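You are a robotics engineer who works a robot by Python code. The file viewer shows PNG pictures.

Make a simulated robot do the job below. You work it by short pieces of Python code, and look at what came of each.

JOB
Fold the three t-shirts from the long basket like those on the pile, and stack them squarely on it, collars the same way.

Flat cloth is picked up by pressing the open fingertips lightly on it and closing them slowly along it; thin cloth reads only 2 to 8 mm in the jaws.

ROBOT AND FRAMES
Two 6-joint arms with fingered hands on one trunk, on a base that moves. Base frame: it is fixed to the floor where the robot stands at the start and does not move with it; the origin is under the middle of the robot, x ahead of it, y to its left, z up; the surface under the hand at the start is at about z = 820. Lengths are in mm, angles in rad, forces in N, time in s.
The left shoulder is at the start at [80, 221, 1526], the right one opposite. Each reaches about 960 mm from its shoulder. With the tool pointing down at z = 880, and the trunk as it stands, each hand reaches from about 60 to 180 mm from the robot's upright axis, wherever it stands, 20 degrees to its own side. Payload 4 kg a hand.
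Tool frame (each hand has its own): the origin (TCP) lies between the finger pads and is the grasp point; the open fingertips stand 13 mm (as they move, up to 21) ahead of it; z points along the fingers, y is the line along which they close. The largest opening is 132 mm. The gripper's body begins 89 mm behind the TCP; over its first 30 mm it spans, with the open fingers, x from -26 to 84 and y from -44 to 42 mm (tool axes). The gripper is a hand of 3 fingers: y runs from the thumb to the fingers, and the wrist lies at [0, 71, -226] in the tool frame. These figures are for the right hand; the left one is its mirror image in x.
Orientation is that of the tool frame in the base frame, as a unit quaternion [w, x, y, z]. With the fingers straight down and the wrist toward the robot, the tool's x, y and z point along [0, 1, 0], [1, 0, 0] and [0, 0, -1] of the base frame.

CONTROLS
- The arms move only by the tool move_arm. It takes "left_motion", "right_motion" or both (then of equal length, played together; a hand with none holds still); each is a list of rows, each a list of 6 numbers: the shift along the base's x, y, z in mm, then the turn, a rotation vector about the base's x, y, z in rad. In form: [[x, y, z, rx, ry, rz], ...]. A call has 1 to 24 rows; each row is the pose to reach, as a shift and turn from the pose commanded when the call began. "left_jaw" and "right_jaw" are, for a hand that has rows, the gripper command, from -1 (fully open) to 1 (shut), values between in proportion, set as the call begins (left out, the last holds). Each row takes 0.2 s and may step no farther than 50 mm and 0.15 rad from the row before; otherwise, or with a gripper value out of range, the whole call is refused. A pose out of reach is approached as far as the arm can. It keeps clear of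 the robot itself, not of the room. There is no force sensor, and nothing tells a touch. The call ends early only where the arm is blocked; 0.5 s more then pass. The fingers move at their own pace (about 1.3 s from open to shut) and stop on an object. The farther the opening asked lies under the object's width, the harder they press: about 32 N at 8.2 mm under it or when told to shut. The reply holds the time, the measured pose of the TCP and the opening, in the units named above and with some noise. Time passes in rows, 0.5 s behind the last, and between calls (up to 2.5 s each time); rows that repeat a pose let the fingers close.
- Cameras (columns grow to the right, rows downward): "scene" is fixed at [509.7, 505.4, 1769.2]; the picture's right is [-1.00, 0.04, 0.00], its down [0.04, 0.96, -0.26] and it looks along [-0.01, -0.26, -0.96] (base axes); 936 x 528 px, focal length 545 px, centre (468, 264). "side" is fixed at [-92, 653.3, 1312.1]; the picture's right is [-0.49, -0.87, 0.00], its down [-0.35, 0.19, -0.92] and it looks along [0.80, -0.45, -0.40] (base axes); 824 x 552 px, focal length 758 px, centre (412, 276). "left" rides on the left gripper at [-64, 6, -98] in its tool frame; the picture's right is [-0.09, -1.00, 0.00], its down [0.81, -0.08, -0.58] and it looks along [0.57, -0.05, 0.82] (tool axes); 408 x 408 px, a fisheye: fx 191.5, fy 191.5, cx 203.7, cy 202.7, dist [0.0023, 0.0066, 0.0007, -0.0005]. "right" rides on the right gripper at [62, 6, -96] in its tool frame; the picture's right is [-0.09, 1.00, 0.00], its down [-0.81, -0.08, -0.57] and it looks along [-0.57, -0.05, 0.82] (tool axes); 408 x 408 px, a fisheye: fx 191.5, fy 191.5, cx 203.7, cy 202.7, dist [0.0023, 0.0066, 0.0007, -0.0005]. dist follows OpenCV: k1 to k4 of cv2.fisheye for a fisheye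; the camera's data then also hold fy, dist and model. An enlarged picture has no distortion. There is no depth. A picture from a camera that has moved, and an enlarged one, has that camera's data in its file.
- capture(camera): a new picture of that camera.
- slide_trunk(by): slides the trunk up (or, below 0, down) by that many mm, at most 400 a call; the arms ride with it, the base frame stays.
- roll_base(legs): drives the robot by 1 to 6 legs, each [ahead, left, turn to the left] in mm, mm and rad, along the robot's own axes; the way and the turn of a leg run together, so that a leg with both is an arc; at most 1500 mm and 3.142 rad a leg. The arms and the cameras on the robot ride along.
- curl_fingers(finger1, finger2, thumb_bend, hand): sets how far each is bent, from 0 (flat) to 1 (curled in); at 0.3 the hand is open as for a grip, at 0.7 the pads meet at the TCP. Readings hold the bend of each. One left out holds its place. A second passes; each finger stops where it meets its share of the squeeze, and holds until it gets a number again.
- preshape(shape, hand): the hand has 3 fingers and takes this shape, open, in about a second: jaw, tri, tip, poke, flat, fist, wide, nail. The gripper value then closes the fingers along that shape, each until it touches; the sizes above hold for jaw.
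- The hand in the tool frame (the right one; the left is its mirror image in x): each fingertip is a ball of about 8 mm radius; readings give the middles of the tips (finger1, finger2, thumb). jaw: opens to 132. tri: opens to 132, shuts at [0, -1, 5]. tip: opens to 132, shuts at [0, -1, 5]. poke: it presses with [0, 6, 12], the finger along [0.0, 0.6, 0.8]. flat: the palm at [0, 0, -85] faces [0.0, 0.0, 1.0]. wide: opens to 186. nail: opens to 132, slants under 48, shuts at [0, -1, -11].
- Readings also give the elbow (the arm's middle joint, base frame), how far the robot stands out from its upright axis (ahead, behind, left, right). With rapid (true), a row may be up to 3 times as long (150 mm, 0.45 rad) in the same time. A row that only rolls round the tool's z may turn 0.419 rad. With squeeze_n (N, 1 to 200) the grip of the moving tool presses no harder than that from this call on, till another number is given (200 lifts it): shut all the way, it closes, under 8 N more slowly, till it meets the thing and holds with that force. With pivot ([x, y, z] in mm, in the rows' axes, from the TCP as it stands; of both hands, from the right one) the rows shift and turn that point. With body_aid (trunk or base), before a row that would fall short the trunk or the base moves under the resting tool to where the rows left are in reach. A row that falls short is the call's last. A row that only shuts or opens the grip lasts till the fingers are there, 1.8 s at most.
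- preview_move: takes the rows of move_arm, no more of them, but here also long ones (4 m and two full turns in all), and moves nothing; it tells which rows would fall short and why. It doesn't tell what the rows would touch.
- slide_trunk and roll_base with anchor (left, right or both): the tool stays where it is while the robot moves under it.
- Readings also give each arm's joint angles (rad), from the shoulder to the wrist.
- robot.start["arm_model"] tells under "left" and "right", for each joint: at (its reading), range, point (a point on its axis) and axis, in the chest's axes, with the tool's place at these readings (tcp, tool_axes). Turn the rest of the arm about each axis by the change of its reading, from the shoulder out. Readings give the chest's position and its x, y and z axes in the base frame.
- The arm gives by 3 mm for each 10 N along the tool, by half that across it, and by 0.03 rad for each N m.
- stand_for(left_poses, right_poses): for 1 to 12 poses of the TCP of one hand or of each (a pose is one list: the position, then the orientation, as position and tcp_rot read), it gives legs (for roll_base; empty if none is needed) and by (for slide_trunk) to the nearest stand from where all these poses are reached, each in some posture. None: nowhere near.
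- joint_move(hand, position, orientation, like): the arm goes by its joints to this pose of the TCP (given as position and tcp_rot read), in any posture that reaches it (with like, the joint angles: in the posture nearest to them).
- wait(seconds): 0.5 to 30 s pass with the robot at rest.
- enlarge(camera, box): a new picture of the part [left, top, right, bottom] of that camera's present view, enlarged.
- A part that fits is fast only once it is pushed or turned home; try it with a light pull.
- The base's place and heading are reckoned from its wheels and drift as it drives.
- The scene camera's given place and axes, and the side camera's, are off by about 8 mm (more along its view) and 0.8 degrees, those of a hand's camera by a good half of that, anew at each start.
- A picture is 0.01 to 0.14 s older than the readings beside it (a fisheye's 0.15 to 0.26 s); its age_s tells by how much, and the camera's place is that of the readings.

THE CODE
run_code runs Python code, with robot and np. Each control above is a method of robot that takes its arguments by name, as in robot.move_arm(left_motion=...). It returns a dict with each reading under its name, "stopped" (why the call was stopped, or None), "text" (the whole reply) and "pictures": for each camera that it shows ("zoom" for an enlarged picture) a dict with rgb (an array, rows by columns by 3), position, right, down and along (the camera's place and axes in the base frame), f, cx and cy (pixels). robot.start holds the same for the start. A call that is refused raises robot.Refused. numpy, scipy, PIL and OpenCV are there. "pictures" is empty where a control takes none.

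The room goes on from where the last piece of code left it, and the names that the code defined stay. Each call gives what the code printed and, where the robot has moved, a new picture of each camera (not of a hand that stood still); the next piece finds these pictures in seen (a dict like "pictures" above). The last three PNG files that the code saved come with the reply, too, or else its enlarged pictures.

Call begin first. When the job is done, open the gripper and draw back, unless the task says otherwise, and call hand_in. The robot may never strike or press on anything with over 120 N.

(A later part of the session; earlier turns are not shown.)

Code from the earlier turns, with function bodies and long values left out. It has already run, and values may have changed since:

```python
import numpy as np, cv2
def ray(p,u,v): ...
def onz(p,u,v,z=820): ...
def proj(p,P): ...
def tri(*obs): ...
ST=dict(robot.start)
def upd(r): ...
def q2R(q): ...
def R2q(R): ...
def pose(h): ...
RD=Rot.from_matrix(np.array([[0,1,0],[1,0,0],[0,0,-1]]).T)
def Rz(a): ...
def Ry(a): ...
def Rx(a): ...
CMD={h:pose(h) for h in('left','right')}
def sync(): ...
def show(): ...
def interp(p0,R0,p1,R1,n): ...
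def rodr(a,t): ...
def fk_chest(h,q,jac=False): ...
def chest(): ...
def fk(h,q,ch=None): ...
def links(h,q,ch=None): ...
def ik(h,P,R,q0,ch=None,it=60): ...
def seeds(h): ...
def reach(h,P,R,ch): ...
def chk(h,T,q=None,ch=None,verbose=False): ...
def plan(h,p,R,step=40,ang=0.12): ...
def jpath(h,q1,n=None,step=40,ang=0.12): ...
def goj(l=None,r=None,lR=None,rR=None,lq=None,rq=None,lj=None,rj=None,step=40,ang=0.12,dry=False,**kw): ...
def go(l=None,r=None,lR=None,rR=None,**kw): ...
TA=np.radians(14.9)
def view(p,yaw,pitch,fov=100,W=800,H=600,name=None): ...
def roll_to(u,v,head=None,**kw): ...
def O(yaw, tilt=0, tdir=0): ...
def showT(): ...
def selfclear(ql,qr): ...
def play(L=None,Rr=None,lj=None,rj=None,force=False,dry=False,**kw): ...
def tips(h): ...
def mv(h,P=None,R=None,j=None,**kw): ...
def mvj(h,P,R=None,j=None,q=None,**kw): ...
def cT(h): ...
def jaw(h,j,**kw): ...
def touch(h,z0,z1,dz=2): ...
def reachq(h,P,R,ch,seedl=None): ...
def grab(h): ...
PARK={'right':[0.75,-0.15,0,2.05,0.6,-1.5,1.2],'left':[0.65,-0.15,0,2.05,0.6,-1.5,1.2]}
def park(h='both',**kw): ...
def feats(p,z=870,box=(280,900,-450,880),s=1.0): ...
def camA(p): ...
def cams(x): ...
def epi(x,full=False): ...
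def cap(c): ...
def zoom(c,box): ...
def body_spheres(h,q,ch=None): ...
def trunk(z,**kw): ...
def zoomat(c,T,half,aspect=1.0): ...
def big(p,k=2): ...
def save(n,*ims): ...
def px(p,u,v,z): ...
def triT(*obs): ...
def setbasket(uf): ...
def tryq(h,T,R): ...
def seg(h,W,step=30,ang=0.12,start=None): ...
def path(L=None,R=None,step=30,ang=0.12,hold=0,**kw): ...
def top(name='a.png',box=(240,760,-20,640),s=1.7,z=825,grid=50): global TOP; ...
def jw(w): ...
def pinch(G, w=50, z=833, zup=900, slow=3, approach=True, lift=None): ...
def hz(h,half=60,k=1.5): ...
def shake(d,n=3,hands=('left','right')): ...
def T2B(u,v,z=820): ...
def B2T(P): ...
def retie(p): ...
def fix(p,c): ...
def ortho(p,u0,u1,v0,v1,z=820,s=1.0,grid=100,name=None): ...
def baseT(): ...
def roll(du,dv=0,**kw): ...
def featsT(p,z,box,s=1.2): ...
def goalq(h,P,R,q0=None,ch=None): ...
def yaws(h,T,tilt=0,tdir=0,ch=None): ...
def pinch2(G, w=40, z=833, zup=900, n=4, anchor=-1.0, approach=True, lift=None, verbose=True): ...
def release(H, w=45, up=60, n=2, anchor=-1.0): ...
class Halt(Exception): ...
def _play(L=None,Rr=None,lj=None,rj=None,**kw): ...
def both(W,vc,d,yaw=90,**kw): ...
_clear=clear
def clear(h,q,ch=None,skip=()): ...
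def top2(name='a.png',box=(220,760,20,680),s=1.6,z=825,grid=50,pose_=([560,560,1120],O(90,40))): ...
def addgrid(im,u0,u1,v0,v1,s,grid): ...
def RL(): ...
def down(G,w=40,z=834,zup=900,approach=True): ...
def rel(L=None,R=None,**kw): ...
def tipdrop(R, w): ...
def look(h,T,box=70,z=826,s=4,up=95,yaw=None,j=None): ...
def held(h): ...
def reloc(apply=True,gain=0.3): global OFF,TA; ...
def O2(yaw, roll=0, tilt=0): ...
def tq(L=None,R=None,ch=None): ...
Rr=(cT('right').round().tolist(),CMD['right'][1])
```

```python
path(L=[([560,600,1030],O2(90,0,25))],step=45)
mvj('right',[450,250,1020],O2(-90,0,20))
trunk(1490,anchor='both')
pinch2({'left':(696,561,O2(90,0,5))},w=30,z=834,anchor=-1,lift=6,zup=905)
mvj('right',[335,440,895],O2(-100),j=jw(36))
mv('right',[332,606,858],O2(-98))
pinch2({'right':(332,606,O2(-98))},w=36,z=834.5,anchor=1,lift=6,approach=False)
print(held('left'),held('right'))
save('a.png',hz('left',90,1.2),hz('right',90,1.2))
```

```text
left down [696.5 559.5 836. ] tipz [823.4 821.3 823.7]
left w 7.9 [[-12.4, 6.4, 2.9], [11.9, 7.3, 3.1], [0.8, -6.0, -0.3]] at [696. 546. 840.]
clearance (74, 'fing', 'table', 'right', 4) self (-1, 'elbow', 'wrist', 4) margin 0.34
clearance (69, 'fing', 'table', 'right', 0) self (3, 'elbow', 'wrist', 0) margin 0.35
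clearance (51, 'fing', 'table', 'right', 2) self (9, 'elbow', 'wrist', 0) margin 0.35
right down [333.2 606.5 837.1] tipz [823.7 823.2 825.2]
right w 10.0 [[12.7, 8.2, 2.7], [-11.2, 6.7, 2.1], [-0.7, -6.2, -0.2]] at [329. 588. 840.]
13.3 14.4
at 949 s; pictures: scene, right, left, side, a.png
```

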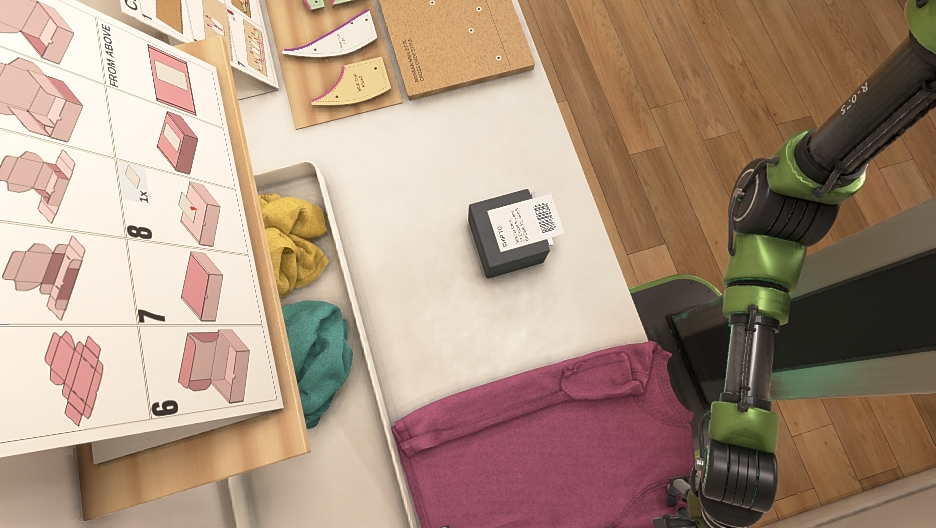

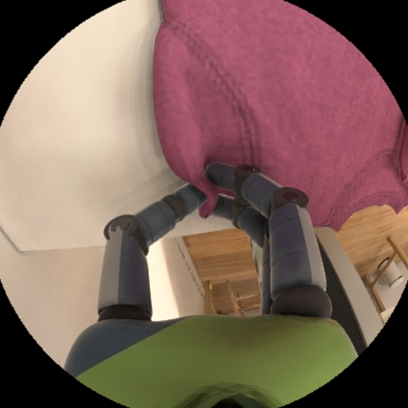

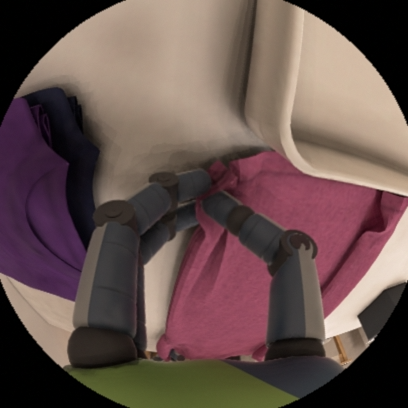

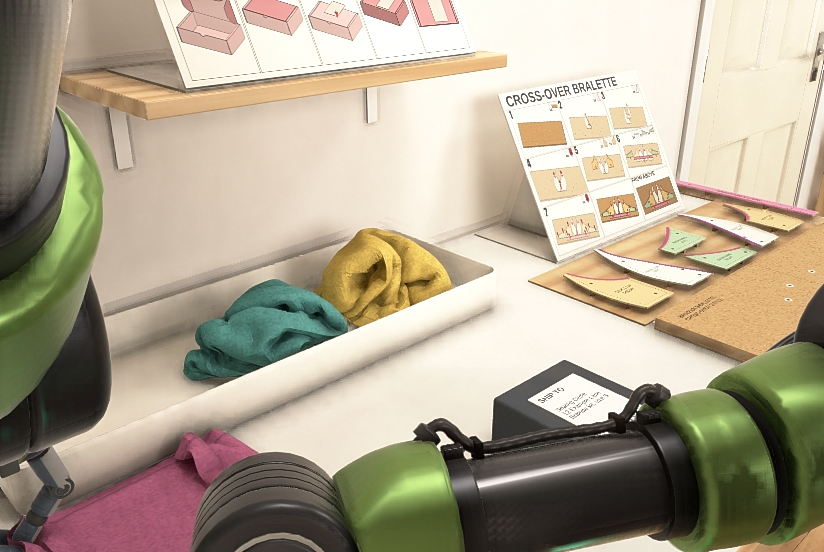

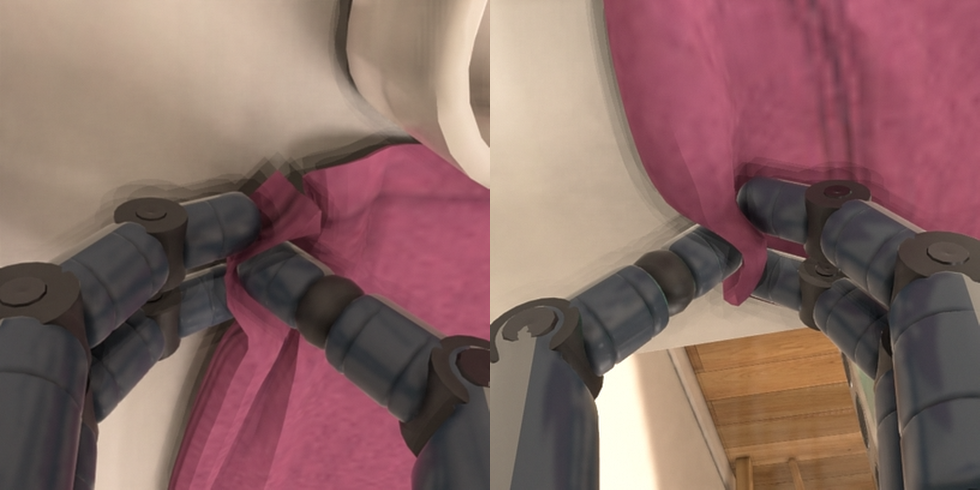

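```python
path(R=[([330,560,876],O2(-98,12)),([331,508,903],O2(-98,18)),([332,455,886],O2(-97,22)),([332,428,854],O2(-95,25))],
     L=[([696,534,860],O2(90,8,8)),([696,512,872],O2(90,20,13)),([695,494,866],O2(90,35,21)),([693,486,855],O2(90,45,26))],step=10)
b1=cap('left')['rgb'];b2=cap('right')['rgb']
upd(robot.move_arm(left_motion=[[0]*6],right_motion=[[0]*6],left_jaw=jw(26),right_jaw=jw(26)))
path(R=[([332,402,890],),([350,340,945],O2(-92,10,5))],L=[([686,456,880],),([660,440,930],O2(90,30,25))],step=12)
path(R=[([450,200,1000],O2(-90,0,25))],L=[([600,580,1000],O2(90,0,30))],step=45)
trunk(1560);park(lj=-1,rj=-1)
top2(box=(210,770,240,660),s=1.7,grid=20,pose_=([560,660,1120],O(90,40)))
```

```text
at 966 s; pictures: scene, right, left, side, a.png
```

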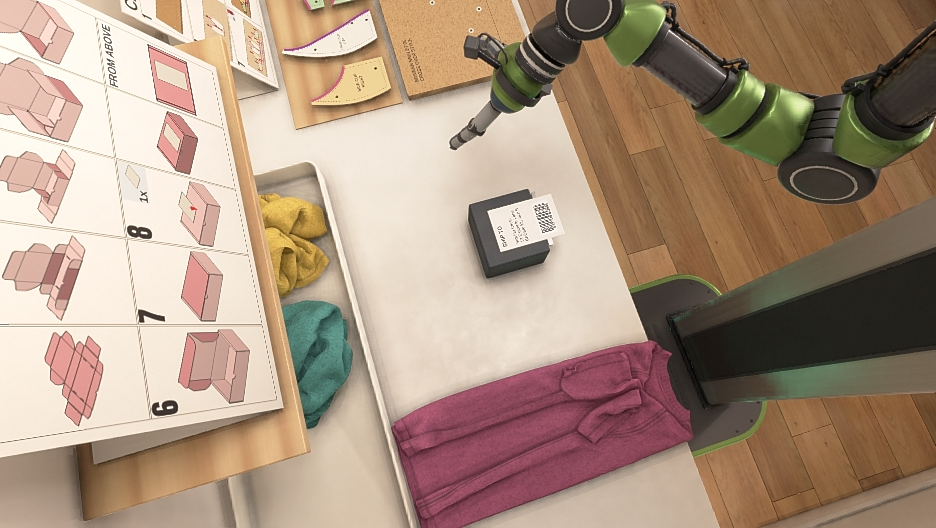

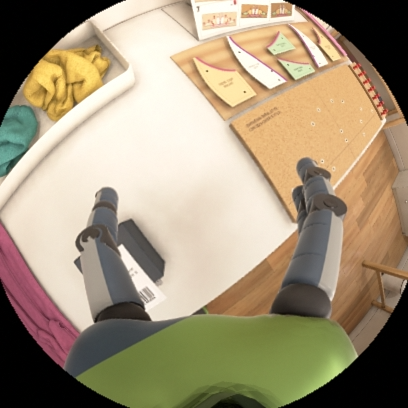

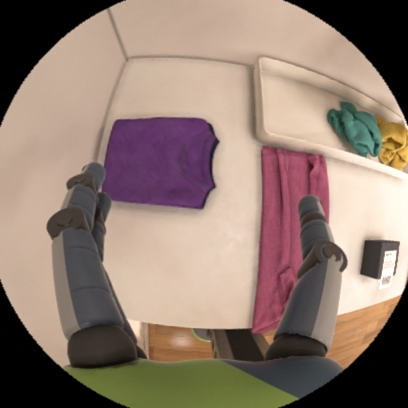

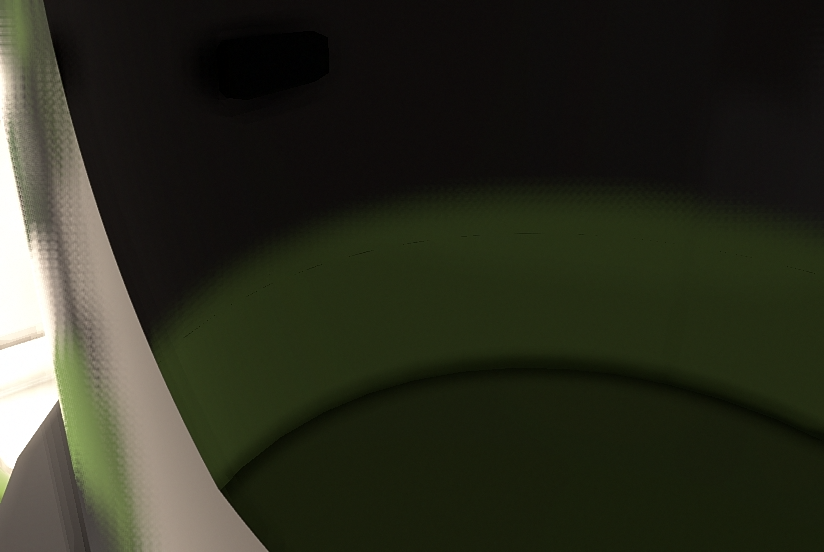

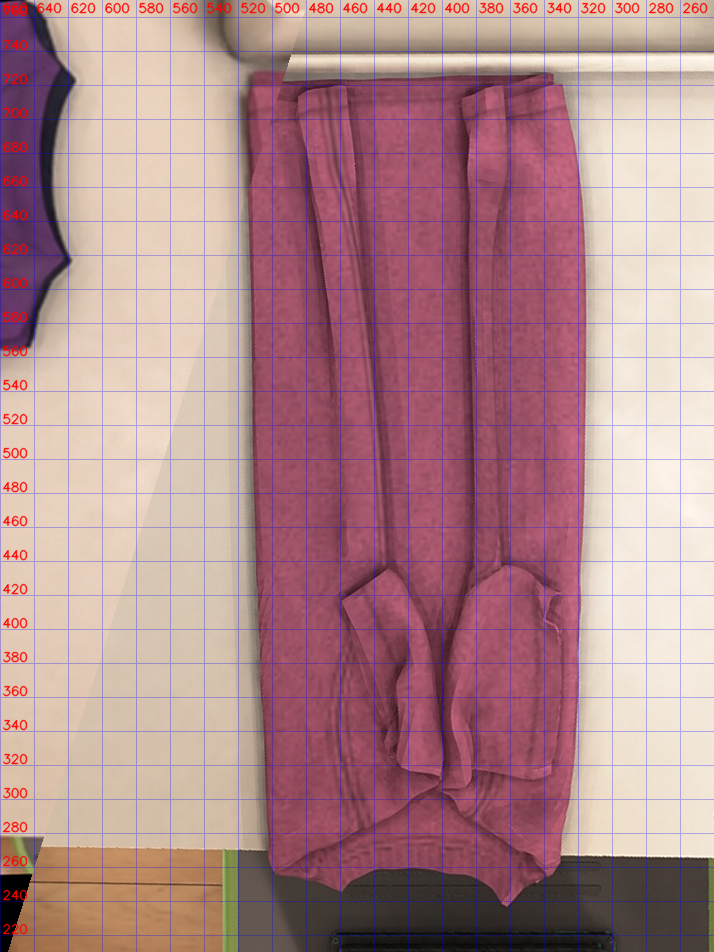

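```python
def CH(u,v,z,head=0):
    return (T2B(u,v,z),Rz(np.degrees(TA)+head).as_matrix())
def OS(s,tilt,toe=20):
    # sandwich pose: thumb below/near, fingers above/far; s=+1 left hand, -1 right hand; body leans outward by toe
    return Rz(np.degrees(TA))*Ry(-tilt)*Rx(-s*toe)*RD
for bu,cz in((-170,1580),(-120,1580)):
    print('base',bu,cz);ch=CH(bu+4,407,cz)
    for u,z,t in((255,822,75),(255,822,60),(360,930,55),(468,1035,55)):
        tq(([u,482,z],OS(1,t)),([u,345,z],OS(-1,t)),ch)
for bu,cz in((60,1580),(60,1520)):
    print('base',bu,cz);ch=CH(bu+4,407,cz)
    for u,z,t in((468,1035,55),(580,940,35),(682,852,15),(682,852,5)):
        tq(([u,482,z],OS(1,t)),([u,345,z],OS(-1,t)),ch)
```

```text
base -170 1580
  left [255, 482, 822] e0.000 m0.92 [-0.41, -0.24, 0.0, 1.05, 0.19, -0.19, -0.07] (42, 'fing', 'table')  right [255, 345, 822] e0.000 m0.93 [-0.48, -0.22, 0.0, 1.04, -0.06, -0.19, 0.23] (42, 'fing', 'table') self (34, 'cam', 'cam')
  left [255, 482, 822] e0.000 m0.90 [-0.33, -0.25, 0.0, 1.24, 0.26, -0.62, -0.12] (42, 'fing', 'table')  right [255, 345, 822] e0.000 m0.91 [-0.4, -0.24, 0.0, 1.24, 0.22, -0.61, -0.03] (42, 'fing', 'table') self (33, 'cam', 'cam')
  left [360, 482, 930] e0.000 m0.87 [-0.21, -0.12, 0.0, 1.52, 0.24, -1.13, -0.12] (118, 'fing', 'table')  right [360, 345, 930] e0.000 m0.88 [-0.26, -0.11, 0.0, 1.51, 0.22, -1.13, -0.07] (118, 'fing', 'table') self (33, 'cam', 'cam')
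  left [468, 482, 1035] e0.000 m0.59 [-0.16, 0.13, 0.0, 1.55, 0.23, -1.42, -0.11] (219, 'elbow', 'lwall')  right [468, 345, 1035] e0.000 m0.60 [-0.19, 0.14, 0.0, 1.54, 0.22, -1.41, -0.07] (204, 'knuckle', 'printer') self (33, 'cam', 'cam')
base -120 1580
  left [255, 482, 822] e0.000 m0.82 [-0.56, -0.33, 0.0, 1.12, -0.35, -0.17, 0.58] (42, 'fing', 'table')  right [255, 345, 822] e0.000 m0.83 [-0.65, -0.32, 0.0, 1.11, -0.58, -0.21, 0.88] (42, 'fing', 'table') self (34, 'cam', 'cam')
  left [255, 482, 822] e0.001 m0.79 [-0.43, -0.36, 0.0, 1.32, 0.21, -0.57, 0.01] (42, 'fing', 'table')  right [255, 345, 822] e0.000 m0.80 [-0.51, -0.35, 0.0, 1.31, 0.15, -0.57, 0.13] (42, 'fing', 'table') self (33, 'cam', 'cam')
  left [360, 482, 930] e0.000 m0.89 [-0.25, -0.25, 0.0, 1.64, 0.23, -1.11, -0.08] (118, 'fing', 'table')  right [360, 345, 930] e0.000 m0.90 [-0.3, -0.24, 0.0, 1.63, 0.21, -1.11, -0.03] (118, 'fing', 'table') self (33, 'cam', 'cam')
  left [468, 482, 1035] e0.000 m0.57 [-0.18, -0.0, 0.0, 1.71, 0.22, -1.44, -0.08] (212, 'elbow', 'lwall')  right [468, 345, 1035] e0.000 m0.58 [-0.22, 0.01, 0.0, 1.7, 0.21, -1.43, -0.04] (204, 'knuckle', 'printer') self (33, 'cam', 'cam')
base 60 1580
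  left [468, 482, 1035] e0.000 m0.46 [-0.33, -0.47, 0.0, 2.11, 0.18, -1.34, 0.06] (160, 'elbow', 'lwall')  right [468, 345, 1035] e0.000 m0.46 [-0.4, -0.46, 0.0, 2.1, 0.16, -1.33, 0.13] (204, 'knuckle', 'printer') self (33, 'cam', 'cam')
  left [580, 482, 940] e0.000 m0.41 [-0.18, 0.01, 0.0, 1.51, 0.28, -1.6, -0.04] (118, 'tip', 'bk_f')  right [580, 345, 940] e0.000 m0.42 [-0.22, 0.02, 0.0, 1.51, 0.28, -1.59, -0.0] (118, 'tip', 'bk_f') self (33, 'cam', 'cam')
  left [682, 482, 852] e0.124 m0.00 [-0.12, 0.82, 0.0, 0.03, 0.32, -1.29, -0.2] (-5, 'tip', 'bk_f')  right [682, 345, 852] e0.129 m0.00 [-0.15, 0.82, 0.0, 0.03, 0.33, -1.29, -0.18] (-4, 'tip', 'bk_f') self (44, 'cam', 'cam')
  left [682, 482, 852] e0.223 m0.33 [-0.11, 0.65, 0.0, 0.43, 0.31, -1.68, -0.09] (19, 'tip', 'bk_f')  right [682, 345, 852] e0.233 m0.00 [-0.14, 0.84, 0.0, 0.03, 0.32, -1.48, -0.14] (18, 'tip', 'bk_f') self (52, 'cam', 'cam')
base 60 1520
  left [468, 482, 1035] e0.000 m0.29 [-0.33, -0.47, 0.0, 2.28, 0.18, -1.51, 0.09] (161, 'elbow', 'lwall')  right [468, 345, 1035] e0.000 m0.30 [-0.4, -0.45, 0.0, 2.27, 0.16, -1.51, 0.16] (204, 'knuckle', 'printer') self (33, 'cam', 'cam')
  left [580, 482, 940] e0.000 m0.24 [-0.18, 0.0, 0.0, 1.7, 0.29, -1.77, 0.01] (118, 'tip', 'bk_f')  right [580, 345, 940] e0.000 m0.25 [-0.22, 0.01, 0.0, 1.69, 0.29, -1.76, 0.05] (118, 'tip', 'bk_f') self (33, 'cam', 'cam')
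  left [682, 482, 852] e0.000 m0.41 [-0.12, 0.69, 0.0, 0.44, 0.32, -1.57, -0.12] (3, 'tip', 'bk_f')  right [682, 345, 852] e0.001 m0.38 [-0.15, 0.7, 0.0, 0.41, 0.33, -1.55, -0.1] (3, 'tip', 'bk_f') self (33, 'cam', 'cam')
  left [682, 482, 852] e0.103 m0.26 [-0.11, 0.71, 0.0, 0.43, 0.33, -1.75, -0.07] (-11, 'tip', 'bk_f')  right [682, 345, 852] e0.112 m0.00 [-0.14, 0.91, 0.0, 0.03, 0.33, -1.54, -0.12] (-12, 'tip', 'bk_f') self (43, 'cam', 'cam')
at 966 s; pictures: none, as the robot has not moved
```

```python
import inspect
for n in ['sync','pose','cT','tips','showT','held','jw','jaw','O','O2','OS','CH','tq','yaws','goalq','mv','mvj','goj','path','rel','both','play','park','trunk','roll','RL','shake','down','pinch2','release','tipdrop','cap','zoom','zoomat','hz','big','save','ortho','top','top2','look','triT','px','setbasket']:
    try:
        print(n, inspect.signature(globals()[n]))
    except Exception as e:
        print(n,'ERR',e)
showT()
top(box=(150,1000,100,950),s=1.0)
```

```text
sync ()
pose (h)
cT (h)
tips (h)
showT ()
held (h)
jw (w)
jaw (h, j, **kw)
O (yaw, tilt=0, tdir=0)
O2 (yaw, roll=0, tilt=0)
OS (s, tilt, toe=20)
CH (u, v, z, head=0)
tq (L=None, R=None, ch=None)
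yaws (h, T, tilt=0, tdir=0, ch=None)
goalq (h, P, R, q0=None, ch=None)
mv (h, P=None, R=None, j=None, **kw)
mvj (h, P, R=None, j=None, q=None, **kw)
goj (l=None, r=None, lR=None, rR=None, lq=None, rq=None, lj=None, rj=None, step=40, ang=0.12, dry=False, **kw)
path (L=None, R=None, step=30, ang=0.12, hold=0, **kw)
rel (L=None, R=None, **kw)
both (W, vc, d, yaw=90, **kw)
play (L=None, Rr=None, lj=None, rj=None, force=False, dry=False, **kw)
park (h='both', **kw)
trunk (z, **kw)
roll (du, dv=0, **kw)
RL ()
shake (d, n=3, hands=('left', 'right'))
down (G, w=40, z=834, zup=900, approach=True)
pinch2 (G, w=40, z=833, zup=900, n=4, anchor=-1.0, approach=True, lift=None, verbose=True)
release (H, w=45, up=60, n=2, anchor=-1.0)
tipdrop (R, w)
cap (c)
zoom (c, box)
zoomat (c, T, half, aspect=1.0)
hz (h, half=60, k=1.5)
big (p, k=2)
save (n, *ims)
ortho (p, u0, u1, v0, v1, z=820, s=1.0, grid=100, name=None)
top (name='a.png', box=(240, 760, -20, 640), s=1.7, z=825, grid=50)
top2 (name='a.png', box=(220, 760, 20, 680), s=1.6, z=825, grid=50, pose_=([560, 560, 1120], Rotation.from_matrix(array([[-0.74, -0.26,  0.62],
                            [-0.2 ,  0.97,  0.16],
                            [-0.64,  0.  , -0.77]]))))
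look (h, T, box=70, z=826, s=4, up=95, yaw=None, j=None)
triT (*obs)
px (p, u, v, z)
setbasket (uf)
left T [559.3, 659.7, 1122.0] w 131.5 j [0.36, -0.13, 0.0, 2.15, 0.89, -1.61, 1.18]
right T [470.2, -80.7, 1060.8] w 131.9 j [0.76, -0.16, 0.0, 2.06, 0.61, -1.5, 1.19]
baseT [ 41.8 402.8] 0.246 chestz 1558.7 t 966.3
at 966 s; pictures: a.png
```

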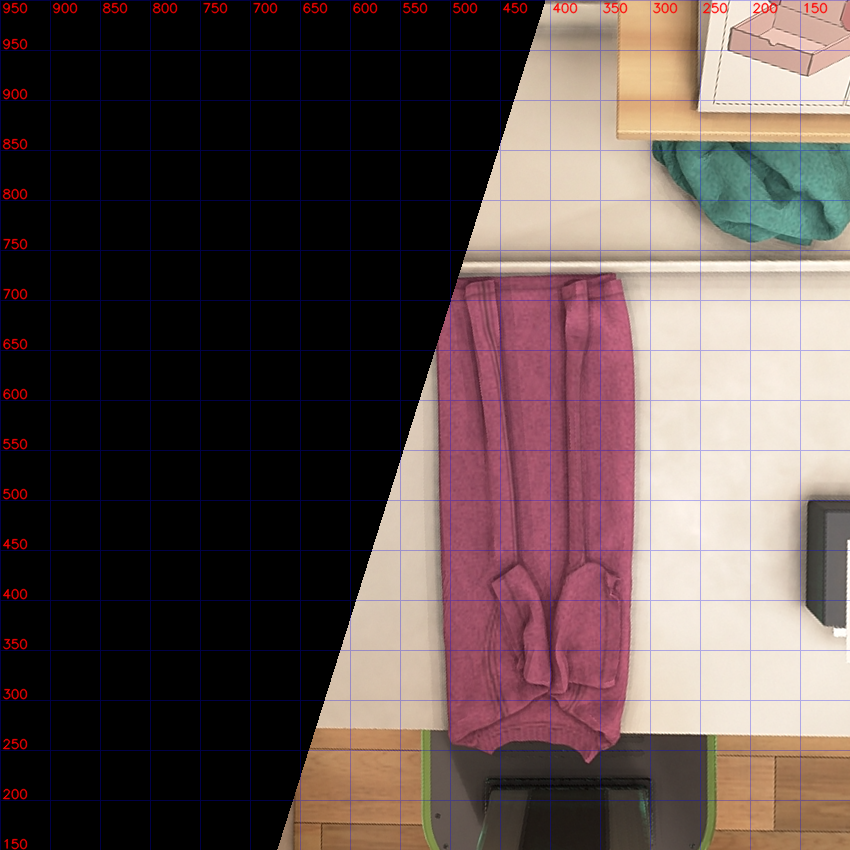

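```python
def OSY(s,tilt,toe,yaw): return Rz(yaw)*OS(s,tilt,toe)
for (bu,bv,hd) in [(45,300,0),(45,450,0),(30,300,20),(30,400,20),(0,300,35)]:
    for tilt in (0,25,45):
        print('base',bu,bv,hd,'tilt',tilt)
        tq(([590,655,885],OSY(1,tilt,10,90)),([728,655,885],OSY(-1,tilt,10,90)),CH(bu,bv,1490,hd))
```

```text
base 45 300 0 tilt 0
  left [590, 655, 885] e0.000 m0.26 [0.45, 0.26, 0.0, 1.32, 0.7, -1.74, 1.13] (100, 'fing', 'table')  right [728, 655, 885] e2.773 m0.00 [-0.66, 0.99, 0.0, 0.43, -0.35, -1.92, 3.0] (89, 'cam', 'shelf') self (152, 'wrist', 'wrist')
base 45 300 0 tilt 25
  left [590, 655, 885] e0.000 m0.43 [0.24, 0.16, 0.0, 1.48, 0.29, -1.58, 1.25] (95, 'fing', 'table')  right [728, 655, 885] e2.540 m0.00 [-0.58, 0.98, 0.0, 0.43, -0.1, -1.6, 3.0] (61, 'wrist', 'shelf') self (99, 'wrist', 'box')
base 45 300 0 tilt 45
  left [590, 655, 885] e0.001 m0.56 [0.07, 0.13, 0.0, 1.45, -0.07, -1.45, 1.39] (83, 'fing', 'table')  right [728, 655, 885] e2.379 m0.00 [-0.51, 1.12, 0.0, 0.05, 0.1, -1.23, 3.0] (23, 'wrist', 'shelf') self (54, 'wrist', 'box')
base 45 450 0 tilt 0
  left [590, 655, 885] e0.000 m0.44 [0.13, 0.14, 0.0, 1.49, 0.71, -1.57, 1.4] (100, 'fing', 'table')  right [728, 655, 885] e2.506 m0.00 [-0.54, 0.96, 0.0, 0.44, -0.42, -1.73, 3.0] (89, 'cam', 'shelf') self (97, 'flange', 'box')
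base 45 450 0 tilt 25
  left [590, 655, 885] e0.000 m0.51 [-0.1, 0.14, 0.0, 1.52, 0.25, -1.49, 1.58] (95, 'fing', 'table')  right [728, 655, 885] e2.324 m0.00 [-0.45, 0.95, 0.0, 0.43, -0.18, -1.53, 3.0] (76, 'cam', 'shelf') self (63, 'wrist', 'box')
base 45 450 0 tilt 45
  left [590, 655, 885] e0.000 m0.54 [-0.28, 0.18, 0.0, 1.39, -0.11, -1.47, 1.73] (83, 'fing', 'table')  right [728, 655, 885] e2.141 m0.00 [-0.36, 1.08, 0.0, 0.06, 0.07, -1.23, 3.0] (52, 'wrist', 'shelf') self (48, 'wrist', 'box')
base 30 300 20 tilt 0
  left [590, 655, 885] e0.000 m0.44 [0.0, 0.54, 0.0, 0.9, 0.71, -1.57, 1.11] (100, 'fing', 'table')  right [728, 655, 885] e2.716 m0.00 [-0.32, 0.97, 0.0, 0.43, -0.4, -1.97, 3.0] (54, 'cam', 'shelf') self (137, 'wrist', 'wrist')
base 30 300 20 tilt 25
  left [590, 655, 885] e0.000 m0.56 [-0.17, 0.44, 0.0, 1.09, 0.29, -1.45, 1.28] (95, 'fing', 'table')  right [728, 655, 885] e2.466 m0.00 [-0.28, 1.09, 0.0, 0.18, -0.27, -1.41, 3.0] (48, 'cam', 'shelf') self (83, 'wrist', 'box')
base 30 300 20 tilt 45
  left [590, 655, 885] e0.000 m0.67 [-0.32, 0.42, 0.0, 1.04, -0.08, -1.33, 1.44] (83, 'fing', 'table')  right [728, 655, 885] e2.297 m0.00 [-0.16, 1.1, 0.0, 0.03, 0.09, -1.2, 3.0] (22, 'wrist', 'shelf') self (72, 'wrist', 'box')
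base 30 400 20 tilt 0
  left [590, 655, 885] e0.000 m0.51 [-0.17, 0.44, 0.0, 1.06, 0.72, -1.5, 1.28] (100, 'fing', 'table')  right [728, 655, 885] e2.524 m0.00 [-0.22, 0.95, 0.0, 0.43, -0.38, -1.79, 3.0] (75, 'cam', 'shelf') self (113, 'palm', 'box')
base 30 400 20 tilt 25
  left [590, 655, 885] e0.000 m0.60 [-0.36, 0.41, 0.0, 1.14, 0.27, -1.41, 1.46] (95, 'fing', 'table')  right [728, 655, 885] e2.338 m0.00 [-0.15, 0.93, 0.0, 0.43, -0.18, -1.52, 3.0] (46, 'tip', 'bk_f') self (89, 'wrist', 'fore')
base 30 400 20 tilt 45
  left [590, 655, 885] e0.000 m0.67 [-0.51, 0.45, 0.0, 1.01, -0.1, -1.34, 1.63] (83, 'fing', 'table')  right [728, 655, 885] e2.141 m0.00 [-0.05, 1.07, 0.0, 0.05, 0.08, -1.21, 3.0] (18, 'tip', 'bk_f') self (84, 'wrist', 'box')
base 0 300 35 tilt 0
  left [590, 655, 885] e0.121 m0.00 [-0.29, 1.02, 0.0, 0.03, 0.73, -1.24, 0.88] (115, 'fing', 'table')  right [728, 655, 885] e0.568 m0.00 [-0.16, 1.11, 0.0, 0.03, -0.31, -1.72, -0.77] (129, 'tip', 'bk_f') self (29, 'palm', 'cam')
base 0 300 35 tilt 25
  left [590, 655, 885] e0.024 m0.00 [-0.45, 1.02, 0.0, 0.03, 0.35, -0.97, 1.13] (104, 'fing', 'table')  right [728, 655, 885] e0.360 m0.40 [-0.07, 0.89, 0.0, 0.43, -0.11, -1.58, -0.97] (71, 'tip', 'bk_f') self (-3, 'palm', 'cam')
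base 0 300 35 tilt 45
  left [590, 655, 885] e0.054 m0.06 [-0.57, 0.95, 0.0, 0.1, -0.09, -0.91, 1.46] (90, 'fing', 'table')  right [728, 655, 885] e0.260 m0.46 [0.02, 0.81, 0.0, 0.49, 0.12, -1.36, -1.11] (41, 'knuckle', 'bk_f') self (-1, 'palm', 'cam')
at 966 s; pictures: none, as the robot has not moved
```

```python
print({k:v for k,v in ST.items() if k not in('pictures','text')})
SEEDS=[[0,0.3,0,1.3,a,-1.5,b] for a in(-0.5,0.5) for b in(-1.6,0,1.6)]
def ikb(h,T,R,ch):
    best=None
    for s in SEEDS:
        q,e,m=ik(h,T2B(*T),R,s,ch,it=40)
        if e<3e-3 and q[5]<0: return q,e,m
        if best is None or e<best[1]: best=(q,e,m)
    return best
def t2(L,R,ch,tag=''):
    a=ikb('left',*L,ch);b=ikb('right',*R,ch)
    print(tag,'L e%.2f m%.2f'%a[1:],np.round(a[0],1).tolist(),_clear('left',a[0],ch),'| R e%.2f m%.2f'%b[1:],np.round(b[0],1).tolist(),_clear('right',b[0],ch),selfclear(a[0],b[0]))
for (bu,bv,cz) in [(50,450,1400),(50,560,1400),(50,560,1480)]:
    for tilt in (0,30):
        t2(([590,655,885],OSY(1,tilt,10,90)),([728,655,885],OSY(-1,tilt,10,90)),CH(bu,bv,cz),f'Y {bv} {cz} t{tilt}')
        t2(([728,655,885],OSY(1,-tilt,10,-90)),([590,655,885],OSY(-1,-tilt,10,-90)),CH(bu,bv,cz),f'X {bv} {cz} t{tilt}')
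```

```text
{'stopped': None, 'clock': 966.3, 'left_position': [376.9, 773.1, 1122.0], 'left_tcp_rot': [0.338, -0.115, 0.933, 0.042], 'left_grip_width': 131.5, 'left_shape': 'jaw', 'left_bend': [0.3, 0.3, 0.3], 'left_fingertips': [[-11.9, 74.2, 5.0], [11.4, 73.9, 4.6], [-0.5, -75.0, 4.6]], 'left_joint angles': [0.358, -0.134, 0.0, 2.15, 0.887, -1.611, 1.18], 'left_elbow': [-48.7, 623.3, 1181.1], 'right_position': [475.2, 33.8, 1060.8], 'right_tcp_rot': [0.146, 0.943, -0.123, 0.273], 'right_grip_width': 131.9, 'right_shape': 'jaw', 'right_bend': [0.3, 0.3, 0.29], 'right_fingertips': [[11.3, 73.5, 5.4], [-11.6, 73.7, 5.4], [0.1, -75.4, 4.1]], 'right_joint angles': [0.763, -0.161, 0.0, 2.063, 0.607, -1.501, 1.187], 'right_elbow': [49.9, 209.9, 1183.1], 'trunk travel left (down, up)': [-812.0, 28.0], 'robot x, y, heading': [-60.2, 395.3, 0.246], 'stands out': [544.0, 290.0, 394.0, 562.0], 'chest position': [-59.9, 393.8, 1558.7], 'chest axes': [[0.9694, 0.2453, -0.0013], [-0.2453, 0.9694, 0.0002], [0.0013, 0.0001, 1.0]], 'arm_model': {'left': {'at': [0.0, 0.64071, 0.0, 0.98716, 0.0, -1.82369, 0.0], 'range': [[-1.8675, 1.8675], [-1.15192, 2.16421], [0.0, 0.0], [0.03491, 2.56563], [-2.86234, 2.86234], [-2.00713, 2.00713], [-3.00197, 3.00197]], 'point': [[74.2, 219.3, 104.2], [74.6, 219.4, 0.6], [142.2, 219.5, -89.3], [330.2, 219.6, -276.4], [441.7, 219.7, -307.6], [673.8, 219.6, -293.5], [660.5, 219.7, -362.3]], 'axis': [[-0.0035, -0.0009, 1.0], [0.0, -1.0, -0.0009], [0.0, 0.0, 0.0], [0.0, -1.0, -0.0009], [-0.9982, 0.0001, -0.0607], [0.0, -1.0, -0.001], [0.1911, -0.001, 0.9816]], 'slides': [False, False, False, False, False, False, False], 'tcp': [721.3, 219.9, -525.2], 'tool_axes': [[0.0, 1.0, 0.001], [0.8748, -0.0005, 0.4846], [0.4846, 0.0009, -0.8748]]}, 'right': {'at': [-0.54053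, 0.82764, 0.0, 0.60074, 0.3749, -2.02127, 0.60127], 'range': [[-1.8675, 1.8675], [-1.15192, 2.16421], [0.0, 0.0], [0.03491, 2.56563], [-2.86234, 2.86234], [-2.00713, 2.00713], [-3.00197, 3.00197]], 'point': [[74.2, -222.4, 103.8], [74.6, -222.3, 0.2], [145.9, -179.6, -75.6], [334.2, -66.8, -224.5], [422.6, -13.8, -277.3], [620.2, 104.7, -309.4], [575.5, 104.7, -363.3]], 'axis': [[0.0035, 0.0009, -1.0], [0.5145, -0.8575, 0.001], [0.0, 0.0, 0.0], [0.5145, -0.8575, 0.001], [0.8493, 0.5094, -0.1384], [0.4355, -0.8243, -0.3617], [-0.6383, 0.0005, -0.7698]], 'slides': [False, False, False, False, False, False, False], 'tcp': [550.8, 104.9, -535.5], 'tool_axes': [[-0.0001, 1.0, 0.0007], [1.0, 0.0001, 0.0058], [0.0058, 0.0007, -1.0]]}}, 'left hand out of reach, approached as far as the arm can': 'row 1', "left joints allow a turn about the tool's z of": [0.698, -1.571], 'right hand out of reach, approached as far as the arm can': 'row 1', "right joints allow a turn about the tool's z of": [1.396, -1.047], 'taken': ''}
Y 450 1400 t0 L e0.00 m0.24 [0.1, 0.1, 0.0, 1.7, 0.7, -1.8, 1.6] (100, 'fing', 'table') | R e0.44 m0.16 [-0.7, 1.1, 0.0, 0.2, -0.4, -1.8, -0.9] (87, 'tip', 'bk_f') (0, 'palm', 'cam')
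X 450 1400 t0 L e0.00 m0.33 [-0.1, 0.9, 0.0, 0.5, -0.7, -1.7, -1.5] (31, 'tip', 'bk_f') | R e0.00 m0.83 [-0.7, 0.5, 0.0, 1.2, 0.5, -1.2, 2.1] (100, 'fing', 'table') (-82, 'fore', 'wrist')
Y 450 1400 t30 L e0.00 m0.26 [-0.2, 0.2, 0.0, 1.8, 0.2, -1.7, 1.7] (92, 'fing', 'table') | R e0.25 m0.36 [-0.5, 1.0, 0.0, 0.5, -0.1, -1.6, -1.1] (51, 'knuckle', 'bk_f') (-18, 'palm', 'cam')
X 450 1400 t30 L e0.13 m0.13 [-0.3, 0.8, 0.0, 0.5, -1.1, -1.9, -1.3] (44, 'knuckle', 'bk_l') | R e0.00 m1.04 [-0.5, 0.3, 0.0, 1.3, 1.1, -1.0, 1.8] (92, 'fing', 'table') (-28, 'cam', 'cam')
Y 560 1400 t0 L e0.00 m0.40 [-0.1, 0.1, 0.0, 1.7, 0.7, -1.6, 1.8] (64, 'elbow', 'lwall') | R e0.28 m0.11 [-0.5, 1.0, 0.0, 0.4, -0.5, -1.9, -1.1] (71, 'tip', 'bk_l') (-20, 'palm', 'cam')
X 560 1400 t0 L e0.04 m0.24 [-0.3, 0.9, 0.0, 0.5, -0.6, -1.8, -1.4] (38, 'tip', 'bk_f') | R e0.00 m0.67 [-0.5, 0.3, 0.0, 1.5, 0.5, -1.3, 2.0] (100, 'fing', 'table') (-42, 'fore', 'wrist')
Y 560 1400 t30 L e0.00 m0.32 [-0.4, 0.2, 0.0, 1.6, 0.1, -1.7, 1.9] (92, 'fing', 'table') | R e0.10 m0.36 [-0.4, 0.9, 0.0, 0.6, -0.1, -1.6, -1.3] (25, 'knuckle', 'bk_f') (-28, 'cam', 'cam')
X 560 1400 t30 L e0.25 m0.07 [-0.4, 1.0, 0.0, 0.1, -0.9, -1.9, -1.1] (68, 'knuckle', 'bk_l') | R e0.00 m0.83 [-0.3, 0.2, 0.0, 1.5, 1.1, -1.2, 1.7] (92, 'fing', 'table') (-14, 'cam', 'palm')
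Y 560 1480 t0 L e0.00 m0.58 [-0.1, 0.1, 0.0, 1.5, 0.7, -1.4, 1.6] (63, 'elbow', 'lwall') | R e0.33 m0.21 [-0.5, 0.8, 0.0, 0.6, -0.5, -1.8, -1.1] (81, 'tip', 'bk_f') (-12, 'palm', 'cam')
X 560 1480 t0 L e0.15 m0.32 [-0.3, 0.8, 0.0, 0.5, -0.6, -1.7, -1.3] (62, 'tip', 'bk_l') | R e0.00 m0.86 [-0.5, 0.3, 0.0, 1.3, 0.6, -1.1, 1.9] (100, 'fing', 'table') (-24, 'fore', 'wrist')
Y 560 1480 t30 L e0.00 m0.55 [-0.4, 0.2, 0.0, 1.4, 0.1, -1.5, 1.9] (92, 'fing', 'table') | R e0.21 m0.47 [-0.4, 0.8, 0.0, 0.5, -0.1, -1.5, -1.3] (49, 'knuckle', 'bk_l') (-15, 'palm', 'cam')
X 560 1480 t30 L e0.34 m0.05 [-0.4, 0.7, 0.0, 0.6, -1.0, -2.0, -1.2] (109, 'knuckle', 'bk_l') | R e0.00 m0.92 [-0.3, 0.2, 0.0, 1.2, 1.3, -1.1, 1.5] (92, 'fing', 'table') (-12, 'cam', 'palm')
at 966 s; pictures: none, as the robot has not moved
```

```python
for (bu,bv,cz) in [(150,450,1480),(150,520,1480),(180,450,1520)]:
    for tilt in (0,30,50):
        t2(([590,655,885],OSY(1,tilt,20,90)),([728,655,885],OSY(-1,tilt,20,90)),CH(bu,bv,cz),f'Y {bu} {bv} {cz} t{tilt}')
    t2(([728,655,885],OSY(1,0,20,-90)),([590,655,885],OSY(-1,0,20,-90)),CH(bu,bv,cz),f'X {bu} {bv} {cz} t0')
save('a.png',cap('scene')['rgb']); save('b.png',cap('side')['rgb']); save('c.png',big(cap('right'),2))
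```

```text
Y 150 450 1480 t0 L e0.00 m0.51 [0.2, -0.2, 0.0, 1.9, 0.8, -1.5, 1.3] (97, 'fing', 'table') | R e0.41 m0.00 [-0.7, 0.8, 0.0, 0.5, -0.3, -2.0, -1.0] (98, 'tip', 'bk_f') (33, 'palm', 'cam')
Y 150 450 1480 t30 L e0.00 m0.64 [-0.2, -0.2, 0.0, 1.9, 0.1, -1.4, 1.6] (90, 'fing', 'table') | R e0.22 m0.35 [-0.6, 0.8, 0.0, 0.5, -0.0, -1.7, -1.2] (38, 'knuckle', 'bk_f') (7, 'cam', 'cam')
Y 150 450 1480 t50 L e0.00 m0.59 [-0.4, -0.2, 0.0, 1.8, -0.2, -1.4, 1.8] (77, 'fing', 'table') | R e0.17 m0.40 [-0.5, 0.8, 0.0, 0.4, 0.2, -1.4, -1.4] (13, 'knuckle', 'bk_f') (7, 'cam', 'cam')
X 150 450 1480 t0 L e0.00 m0.25 [-0.1, 0.7, 0.0, 0.7, -0.7, -1.8, -1.5] (31, 'tip', 'bk_f') | R e0.00 m0.76 [-0.9, 0.2, 0.0, 1.4, 0.3, -0.9, 2.2] (97, 'fing', 'table') (-37, 'fore', 'wrist')
Y 150 520 1480 t0 L e0.00 m0.67 [-0.0, -0.3, 0.0, 1.9, 0.7, -1.3, 1.4] (90, 'elbow', 'lwall') | R e0.31 m0.06 [-0.6, 0.9, 0.0, 0.4, -0.3, -2.0, -1.1] (76, 'tip', 'bk_f') (16, 'cam', 'cam')
Y 150 520 1480 t30 L e0.00 m0.65 [-0.4, -0.2, 0.0, 1.9, 0.1, -1.4, 1.8] (80, 'elbow', 'lwall') | R e0.14 m0.00 [-0.5, 1.0, 0.0, 0.0, -0.0, -1.4, -1.3] (20, 'knuckle', 'bk_f') (9, 'cam', 'cam')
Y 150 520 1480 t50 L e0.00 m0.54 [-0.6, -0.1, 0.0, 1.7, -0.3, -1.5, 1.9] (77, 'fing', 'table') | R e0.08 m0.49 [-0.4, 0.7, 0.0, 0.5, 0.2, -1.5, -1.5] (14, 'knuckle', 'bk_l') (11, 'cam', 'cam')
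X 150 520 1480 t0 L e0.00 m0.25 [-0.3, 0.8, 0.0, 0.5, -0.6, -1.8, -1.4] (31, 'tip', 'bk_f') | R e0.00 m0.87 [-0.8, 0.1, 0.0, 1.6, 0.3, -0.9, 2.1] (98, 'fing', 'table') (-10, 'fore', 'wrist')
Y 180 450 1520 t0 L e0.00 m0.59 [0.2, -0.3, 0.0, 1.8, 0.8, -1.4, 1.1] (97, 'fing', 'table') | R e0.40 m0.17 [-0.7, 0.9, 0.0, 0.2, -0.3, -1.7, -0.9] (71, 'tip', 'bk_f') (35, 'cam', 'cam')
Y 180 450 1520 t30 L e0.00 m0.72 [-0.2, -0.3, 0.0, 1.8, 0.1, -1.2, 1.6] (90, 'fing', 'table') | R e0.20 m0.43 [-0.6, 0.7, 0.0, 0.6, -0.0, -1.6, -1.1] (33, 'knuckle', 'bk_l') (6, 'cam', 'cam')
Y 180 450 1520 t50 L e0.00 m0.70 [-0.5, -0.2, 0.0, 1.7, -0.3, -1.3, 1.8] (77, 'fing', 'table') | R e0.17 m0.40 [-0.5, 0.7, 0.0, 0.4, 0.2, -1.3, -1.4] (12, 'knuckle', 'bk_l') (10, 'cam', 'cam')
X 180 450 1520 t0 L e0.00 m0.29 [-0.2, 0.6, 0.0, 0.7, -0.6, -1.7, -1.5] (31, 'tip', 'bk_f') | R e0.00 m0.72 [-0.9, 0.2, 0.0, 1.3, 0.2, -0.8, 2.3] (97, 'fing', 'table') (-25, 'fore', 'wrist')
at 966 s; pictures: a.png, b.png, c.png
```

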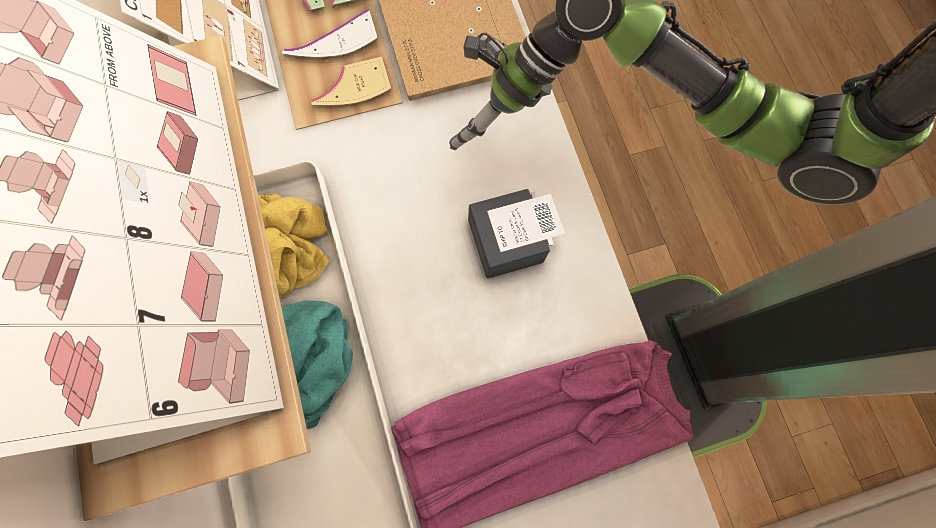

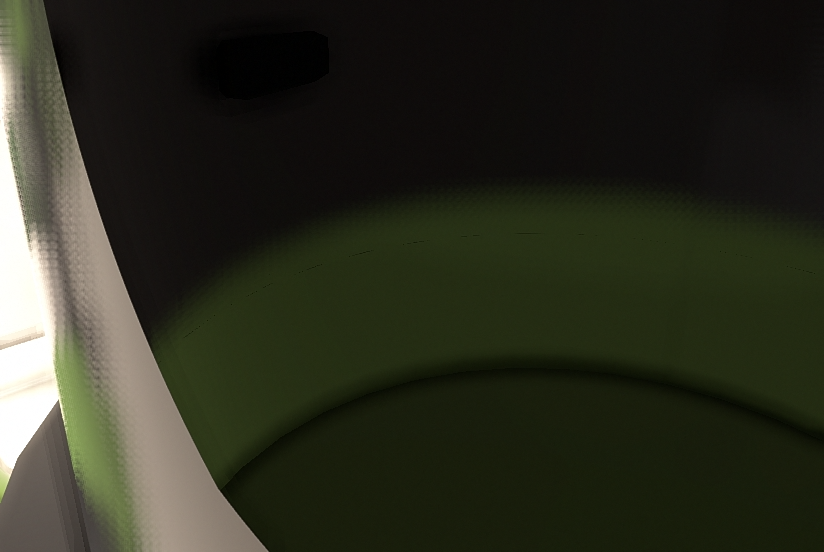

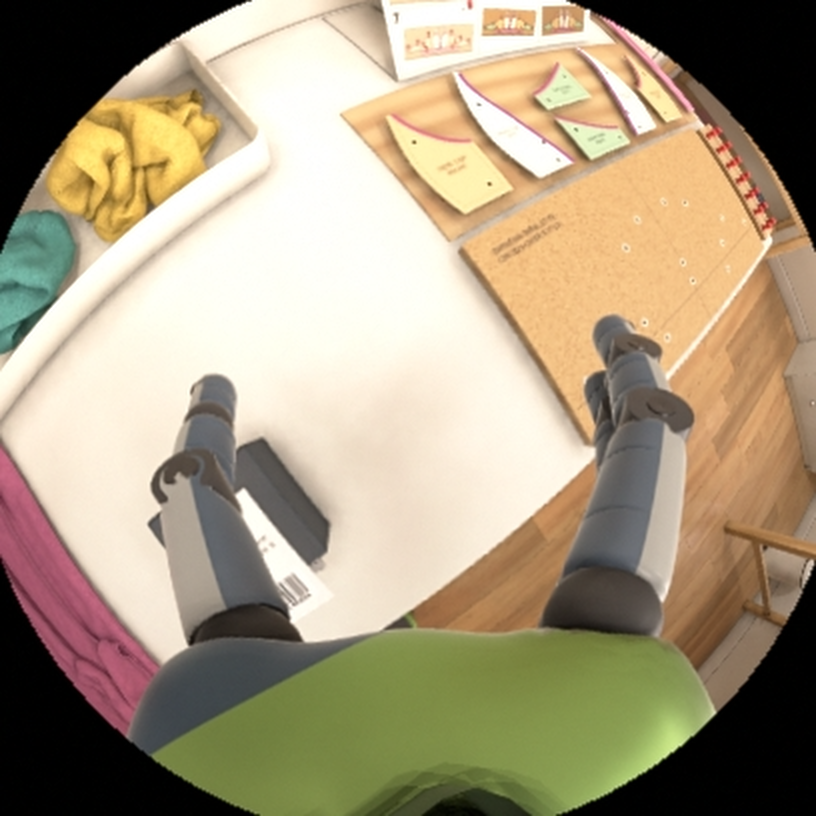

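```python
for (bu,bv,cz,hd) in [(200,520,1480,0),(200,560,1430,0),(170,420,1500,25),(150,350,1520,45)]:
    for (v_,z_,tilt) in ((655,890,45),(655,890,20),(840,1110,10)):
        t2(([590,v_,z_],OSY(1,tilt,35,90)),([728,v_,z_],OSY(-1,tilt,5,90)),CH(bu,bv,cz,hd),f'Y {bu} {bv} {cz} h{hd} v{v_} t{tilt}')
```

```text
Y 200 520 1480 h0 v655 t45 L e0.00 m0.66 [-0.7, -0.4, 0.0, 1.9, -0.3, -1.2, 1.9] (30, 'elbow', 'lwall') | R e0.00 m0.48 [-0.5, 0.4, 0.0, 1.1, 0.1, -1.5, -1.2] (21, 'knuckle', 'bk_l') (37, 'wrist', 'fore')
Y 200 520 1480 h0 v655 t20 L e0.00 m0.53 [-0.4, -0.5, 0.0, 2.0, 0.2, -1.0, 1.6] (36, 'elbow', 'lwall') | R e0.00 m0.28 [-0.6, 0.6, 0.0, 0.8, -0.2, -1.7, -1.0] (30, 'knuckle', 'bk_f') (37, 'cam', 'cam')
Y 200 520 1480 h0 v840 t10 L e0.04 m0.00 [0.6, -0.2, 0.0, 2.5, 0.9, -2.0, 1.2] (-34, 'wrist', 'lwall') | R e0.10 m0.00 [-0.9, 1.4, 0.0, 0.0, -0.3, -1.8, -0.7] (2, 'wrist', 'lwall') (17, 'cam', 'cam')
Y 200 560 1430 h0 v655 t45 L e0.00 m0.57 [-0.8, -0.3, 0.0, 2.0, -0.3, -1.4, 2.0] (2, 'elbow', 'lwall') | R e0.00 m0.29 [-0.4, 0.4, 0.0, 1.3, 0.1, -1.7, -1.2] (21, 'knuckle', 'bk_l') (15, 'wrist', 'fore')
Y 200 560 1430 h0 v655 t20 L e0.00 m0.41 [-0.6, -0.4, 0.0, 2.2, 0.1, -1.1, 1.8] (-15, 'elbow', 'lwall') | R e0.00 m0.08 [-0.6, 0.5, 0.0, 1.2, -0.3, -1.9, -1.1] (30, 'knuckle', 'bk_f') (35, 'flange', 'fore')
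Y 200 560 1430 h0 v840 t10 L e0.13 m0.00 [0.5, -0.2, 0.0, 2.6, 0.9, -2.0, 1.4] (-44, 'wrist', 'lwall') | R e0.10 m0.00 [-0.8, 1.3, 0.0, 0.4, -0.3, -2.0, -0.9] (-27, 'wrist', 'lwall') (24, 'cam', 'cam')
Y 170 420 1500 h25 v655 t45 L e0.00 m0.90 [-0.7, -0.1, 0.0, 1.7, -0.1, -1.1, 1.4] (81, 'fing', 'table') | R e0.00 m0.51 [-0.2, 0.4, 0.0, 1.1, 0.1, -1.5, -1.0] (21, 'knuckle', 'bk_l') (37, 'cam', 'cam')
Y 170 420 1500 h25 v655 t20 L e0.00 m0.82 [-0.4, -0.2, 0.0, 1.7, 0.5, -1.1, 1.1] (92, 'fing', 'table') | R e0.00 m0.28 [-0.3, 0.6, 0.0, 0.8, -0.2, -1.7, -0.9] (30, 'knuckle', 'bk_f') (37, 'cam', 'cam')
Y 170 420 1500 h25 v840 t10 L e0.00 m0.04 [0.2, 0.1, 0.0, 2.1, 0.8, -2.0, 1.1] (-34, 'wrist', 'lwall') | R e0.11 m0.00 [-0.5, 1.1, 0.0, 0.6, -0.2, -2.0, -0.7] (7, 'tip', 'lwall') (23, 'cam', 'cam')
Y 150 350 1520 h45 v655 t45 L e0.00 m1.02 [-0.7, 0.1, 0.0, 1.3, 0.0, -1.0, 1.1] (81, 'fing', 'table') | R e0.00 m0.55 [0.1, 0.3, 0.0, 1.1, 0.1, -1.5, -1.0] (21, 'knuckle', 'bk_l') (38, 'cam', 'cam')
Y 150 350 1520 h45 v655 t20 L e0.00 m0.85 [-0.5, 0.1, 0.0, 1.4, 0.6, -1.2, 0.9] (92, 'fing', 'table') | R e0.00 m0.30 [-0.0, 0.5, 0.0, 0.9, -0.2, -1.7, -0.8] (30, 'knuckle', 'bk_f') (38, 'cam', 'cam')
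Y 150 350 1520 h45 v840 t10 L e0.00 m0.16 [-0.1, 0.4, 0.0, 1.6, 0.8, -1.8, 0.9] (-34, 'wrist', 'lwall') | R e0.09 m0.00 [-0.2, 1.1, 0.0, 0.6, -0.2, -2.0, -0.7] (5, 'tip', 'lwall') (24, 'cam', 'cam')
at 966 s; pictures: none, as the robot has not moved
```

```python
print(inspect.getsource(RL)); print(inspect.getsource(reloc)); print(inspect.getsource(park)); print(PARK)
roll(-200); trunk(1580); 
print(RL()); showT()
tq(([322,478,838],O(90,10)),([322,345,838],O(-90,10)))
tq(([322,478,838],O2(90,-10,10)),([322,345,838],O2(-90,10,10)))
tq(([250,482,824],OS(1,70,20)),([250,345,824],OS(-1,70,20)))
```

```text
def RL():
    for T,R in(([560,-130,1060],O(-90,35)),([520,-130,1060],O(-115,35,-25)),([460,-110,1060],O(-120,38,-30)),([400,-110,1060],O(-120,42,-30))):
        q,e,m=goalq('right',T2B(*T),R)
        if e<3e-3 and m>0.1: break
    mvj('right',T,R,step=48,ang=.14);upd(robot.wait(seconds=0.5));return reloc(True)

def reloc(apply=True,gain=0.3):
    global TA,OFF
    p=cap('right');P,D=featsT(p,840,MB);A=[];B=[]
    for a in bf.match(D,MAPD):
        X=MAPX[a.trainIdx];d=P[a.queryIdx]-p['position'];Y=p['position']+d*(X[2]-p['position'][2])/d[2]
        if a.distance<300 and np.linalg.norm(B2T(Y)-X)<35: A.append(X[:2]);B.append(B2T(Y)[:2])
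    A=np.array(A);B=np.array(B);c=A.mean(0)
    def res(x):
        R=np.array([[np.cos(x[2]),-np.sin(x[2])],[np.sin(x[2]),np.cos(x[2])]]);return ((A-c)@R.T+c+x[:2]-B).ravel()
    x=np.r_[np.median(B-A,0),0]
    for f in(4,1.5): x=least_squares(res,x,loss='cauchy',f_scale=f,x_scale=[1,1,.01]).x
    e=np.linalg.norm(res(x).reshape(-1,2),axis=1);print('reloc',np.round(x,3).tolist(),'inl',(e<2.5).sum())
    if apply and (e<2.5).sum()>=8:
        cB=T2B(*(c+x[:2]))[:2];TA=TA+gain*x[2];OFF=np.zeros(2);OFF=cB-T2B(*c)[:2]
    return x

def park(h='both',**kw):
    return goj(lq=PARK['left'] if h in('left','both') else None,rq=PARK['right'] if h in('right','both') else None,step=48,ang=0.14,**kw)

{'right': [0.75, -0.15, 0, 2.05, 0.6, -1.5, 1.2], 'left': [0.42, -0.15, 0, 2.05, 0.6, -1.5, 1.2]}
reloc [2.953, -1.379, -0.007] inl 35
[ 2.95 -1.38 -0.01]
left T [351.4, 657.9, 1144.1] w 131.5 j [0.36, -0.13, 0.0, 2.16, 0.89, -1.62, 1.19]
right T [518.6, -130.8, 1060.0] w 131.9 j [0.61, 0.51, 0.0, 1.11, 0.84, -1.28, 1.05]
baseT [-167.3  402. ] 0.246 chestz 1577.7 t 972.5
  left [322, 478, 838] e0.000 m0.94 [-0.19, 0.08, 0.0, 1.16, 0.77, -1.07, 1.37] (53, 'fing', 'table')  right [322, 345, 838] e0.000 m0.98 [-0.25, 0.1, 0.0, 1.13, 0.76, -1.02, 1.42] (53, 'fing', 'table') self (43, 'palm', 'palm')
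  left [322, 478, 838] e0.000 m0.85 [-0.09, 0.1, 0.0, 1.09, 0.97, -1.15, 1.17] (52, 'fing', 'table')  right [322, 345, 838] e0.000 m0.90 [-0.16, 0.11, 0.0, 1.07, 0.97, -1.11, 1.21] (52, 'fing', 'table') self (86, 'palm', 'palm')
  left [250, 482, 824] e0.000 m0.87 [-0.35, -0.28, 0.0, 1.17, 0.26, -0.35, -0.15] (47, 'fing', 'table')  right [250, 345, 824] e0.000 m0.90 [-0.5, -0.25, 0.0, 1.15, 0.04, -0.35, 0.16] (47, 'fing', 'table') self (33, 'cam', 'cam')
at 972 s; pictures: scene, right, left, side
```

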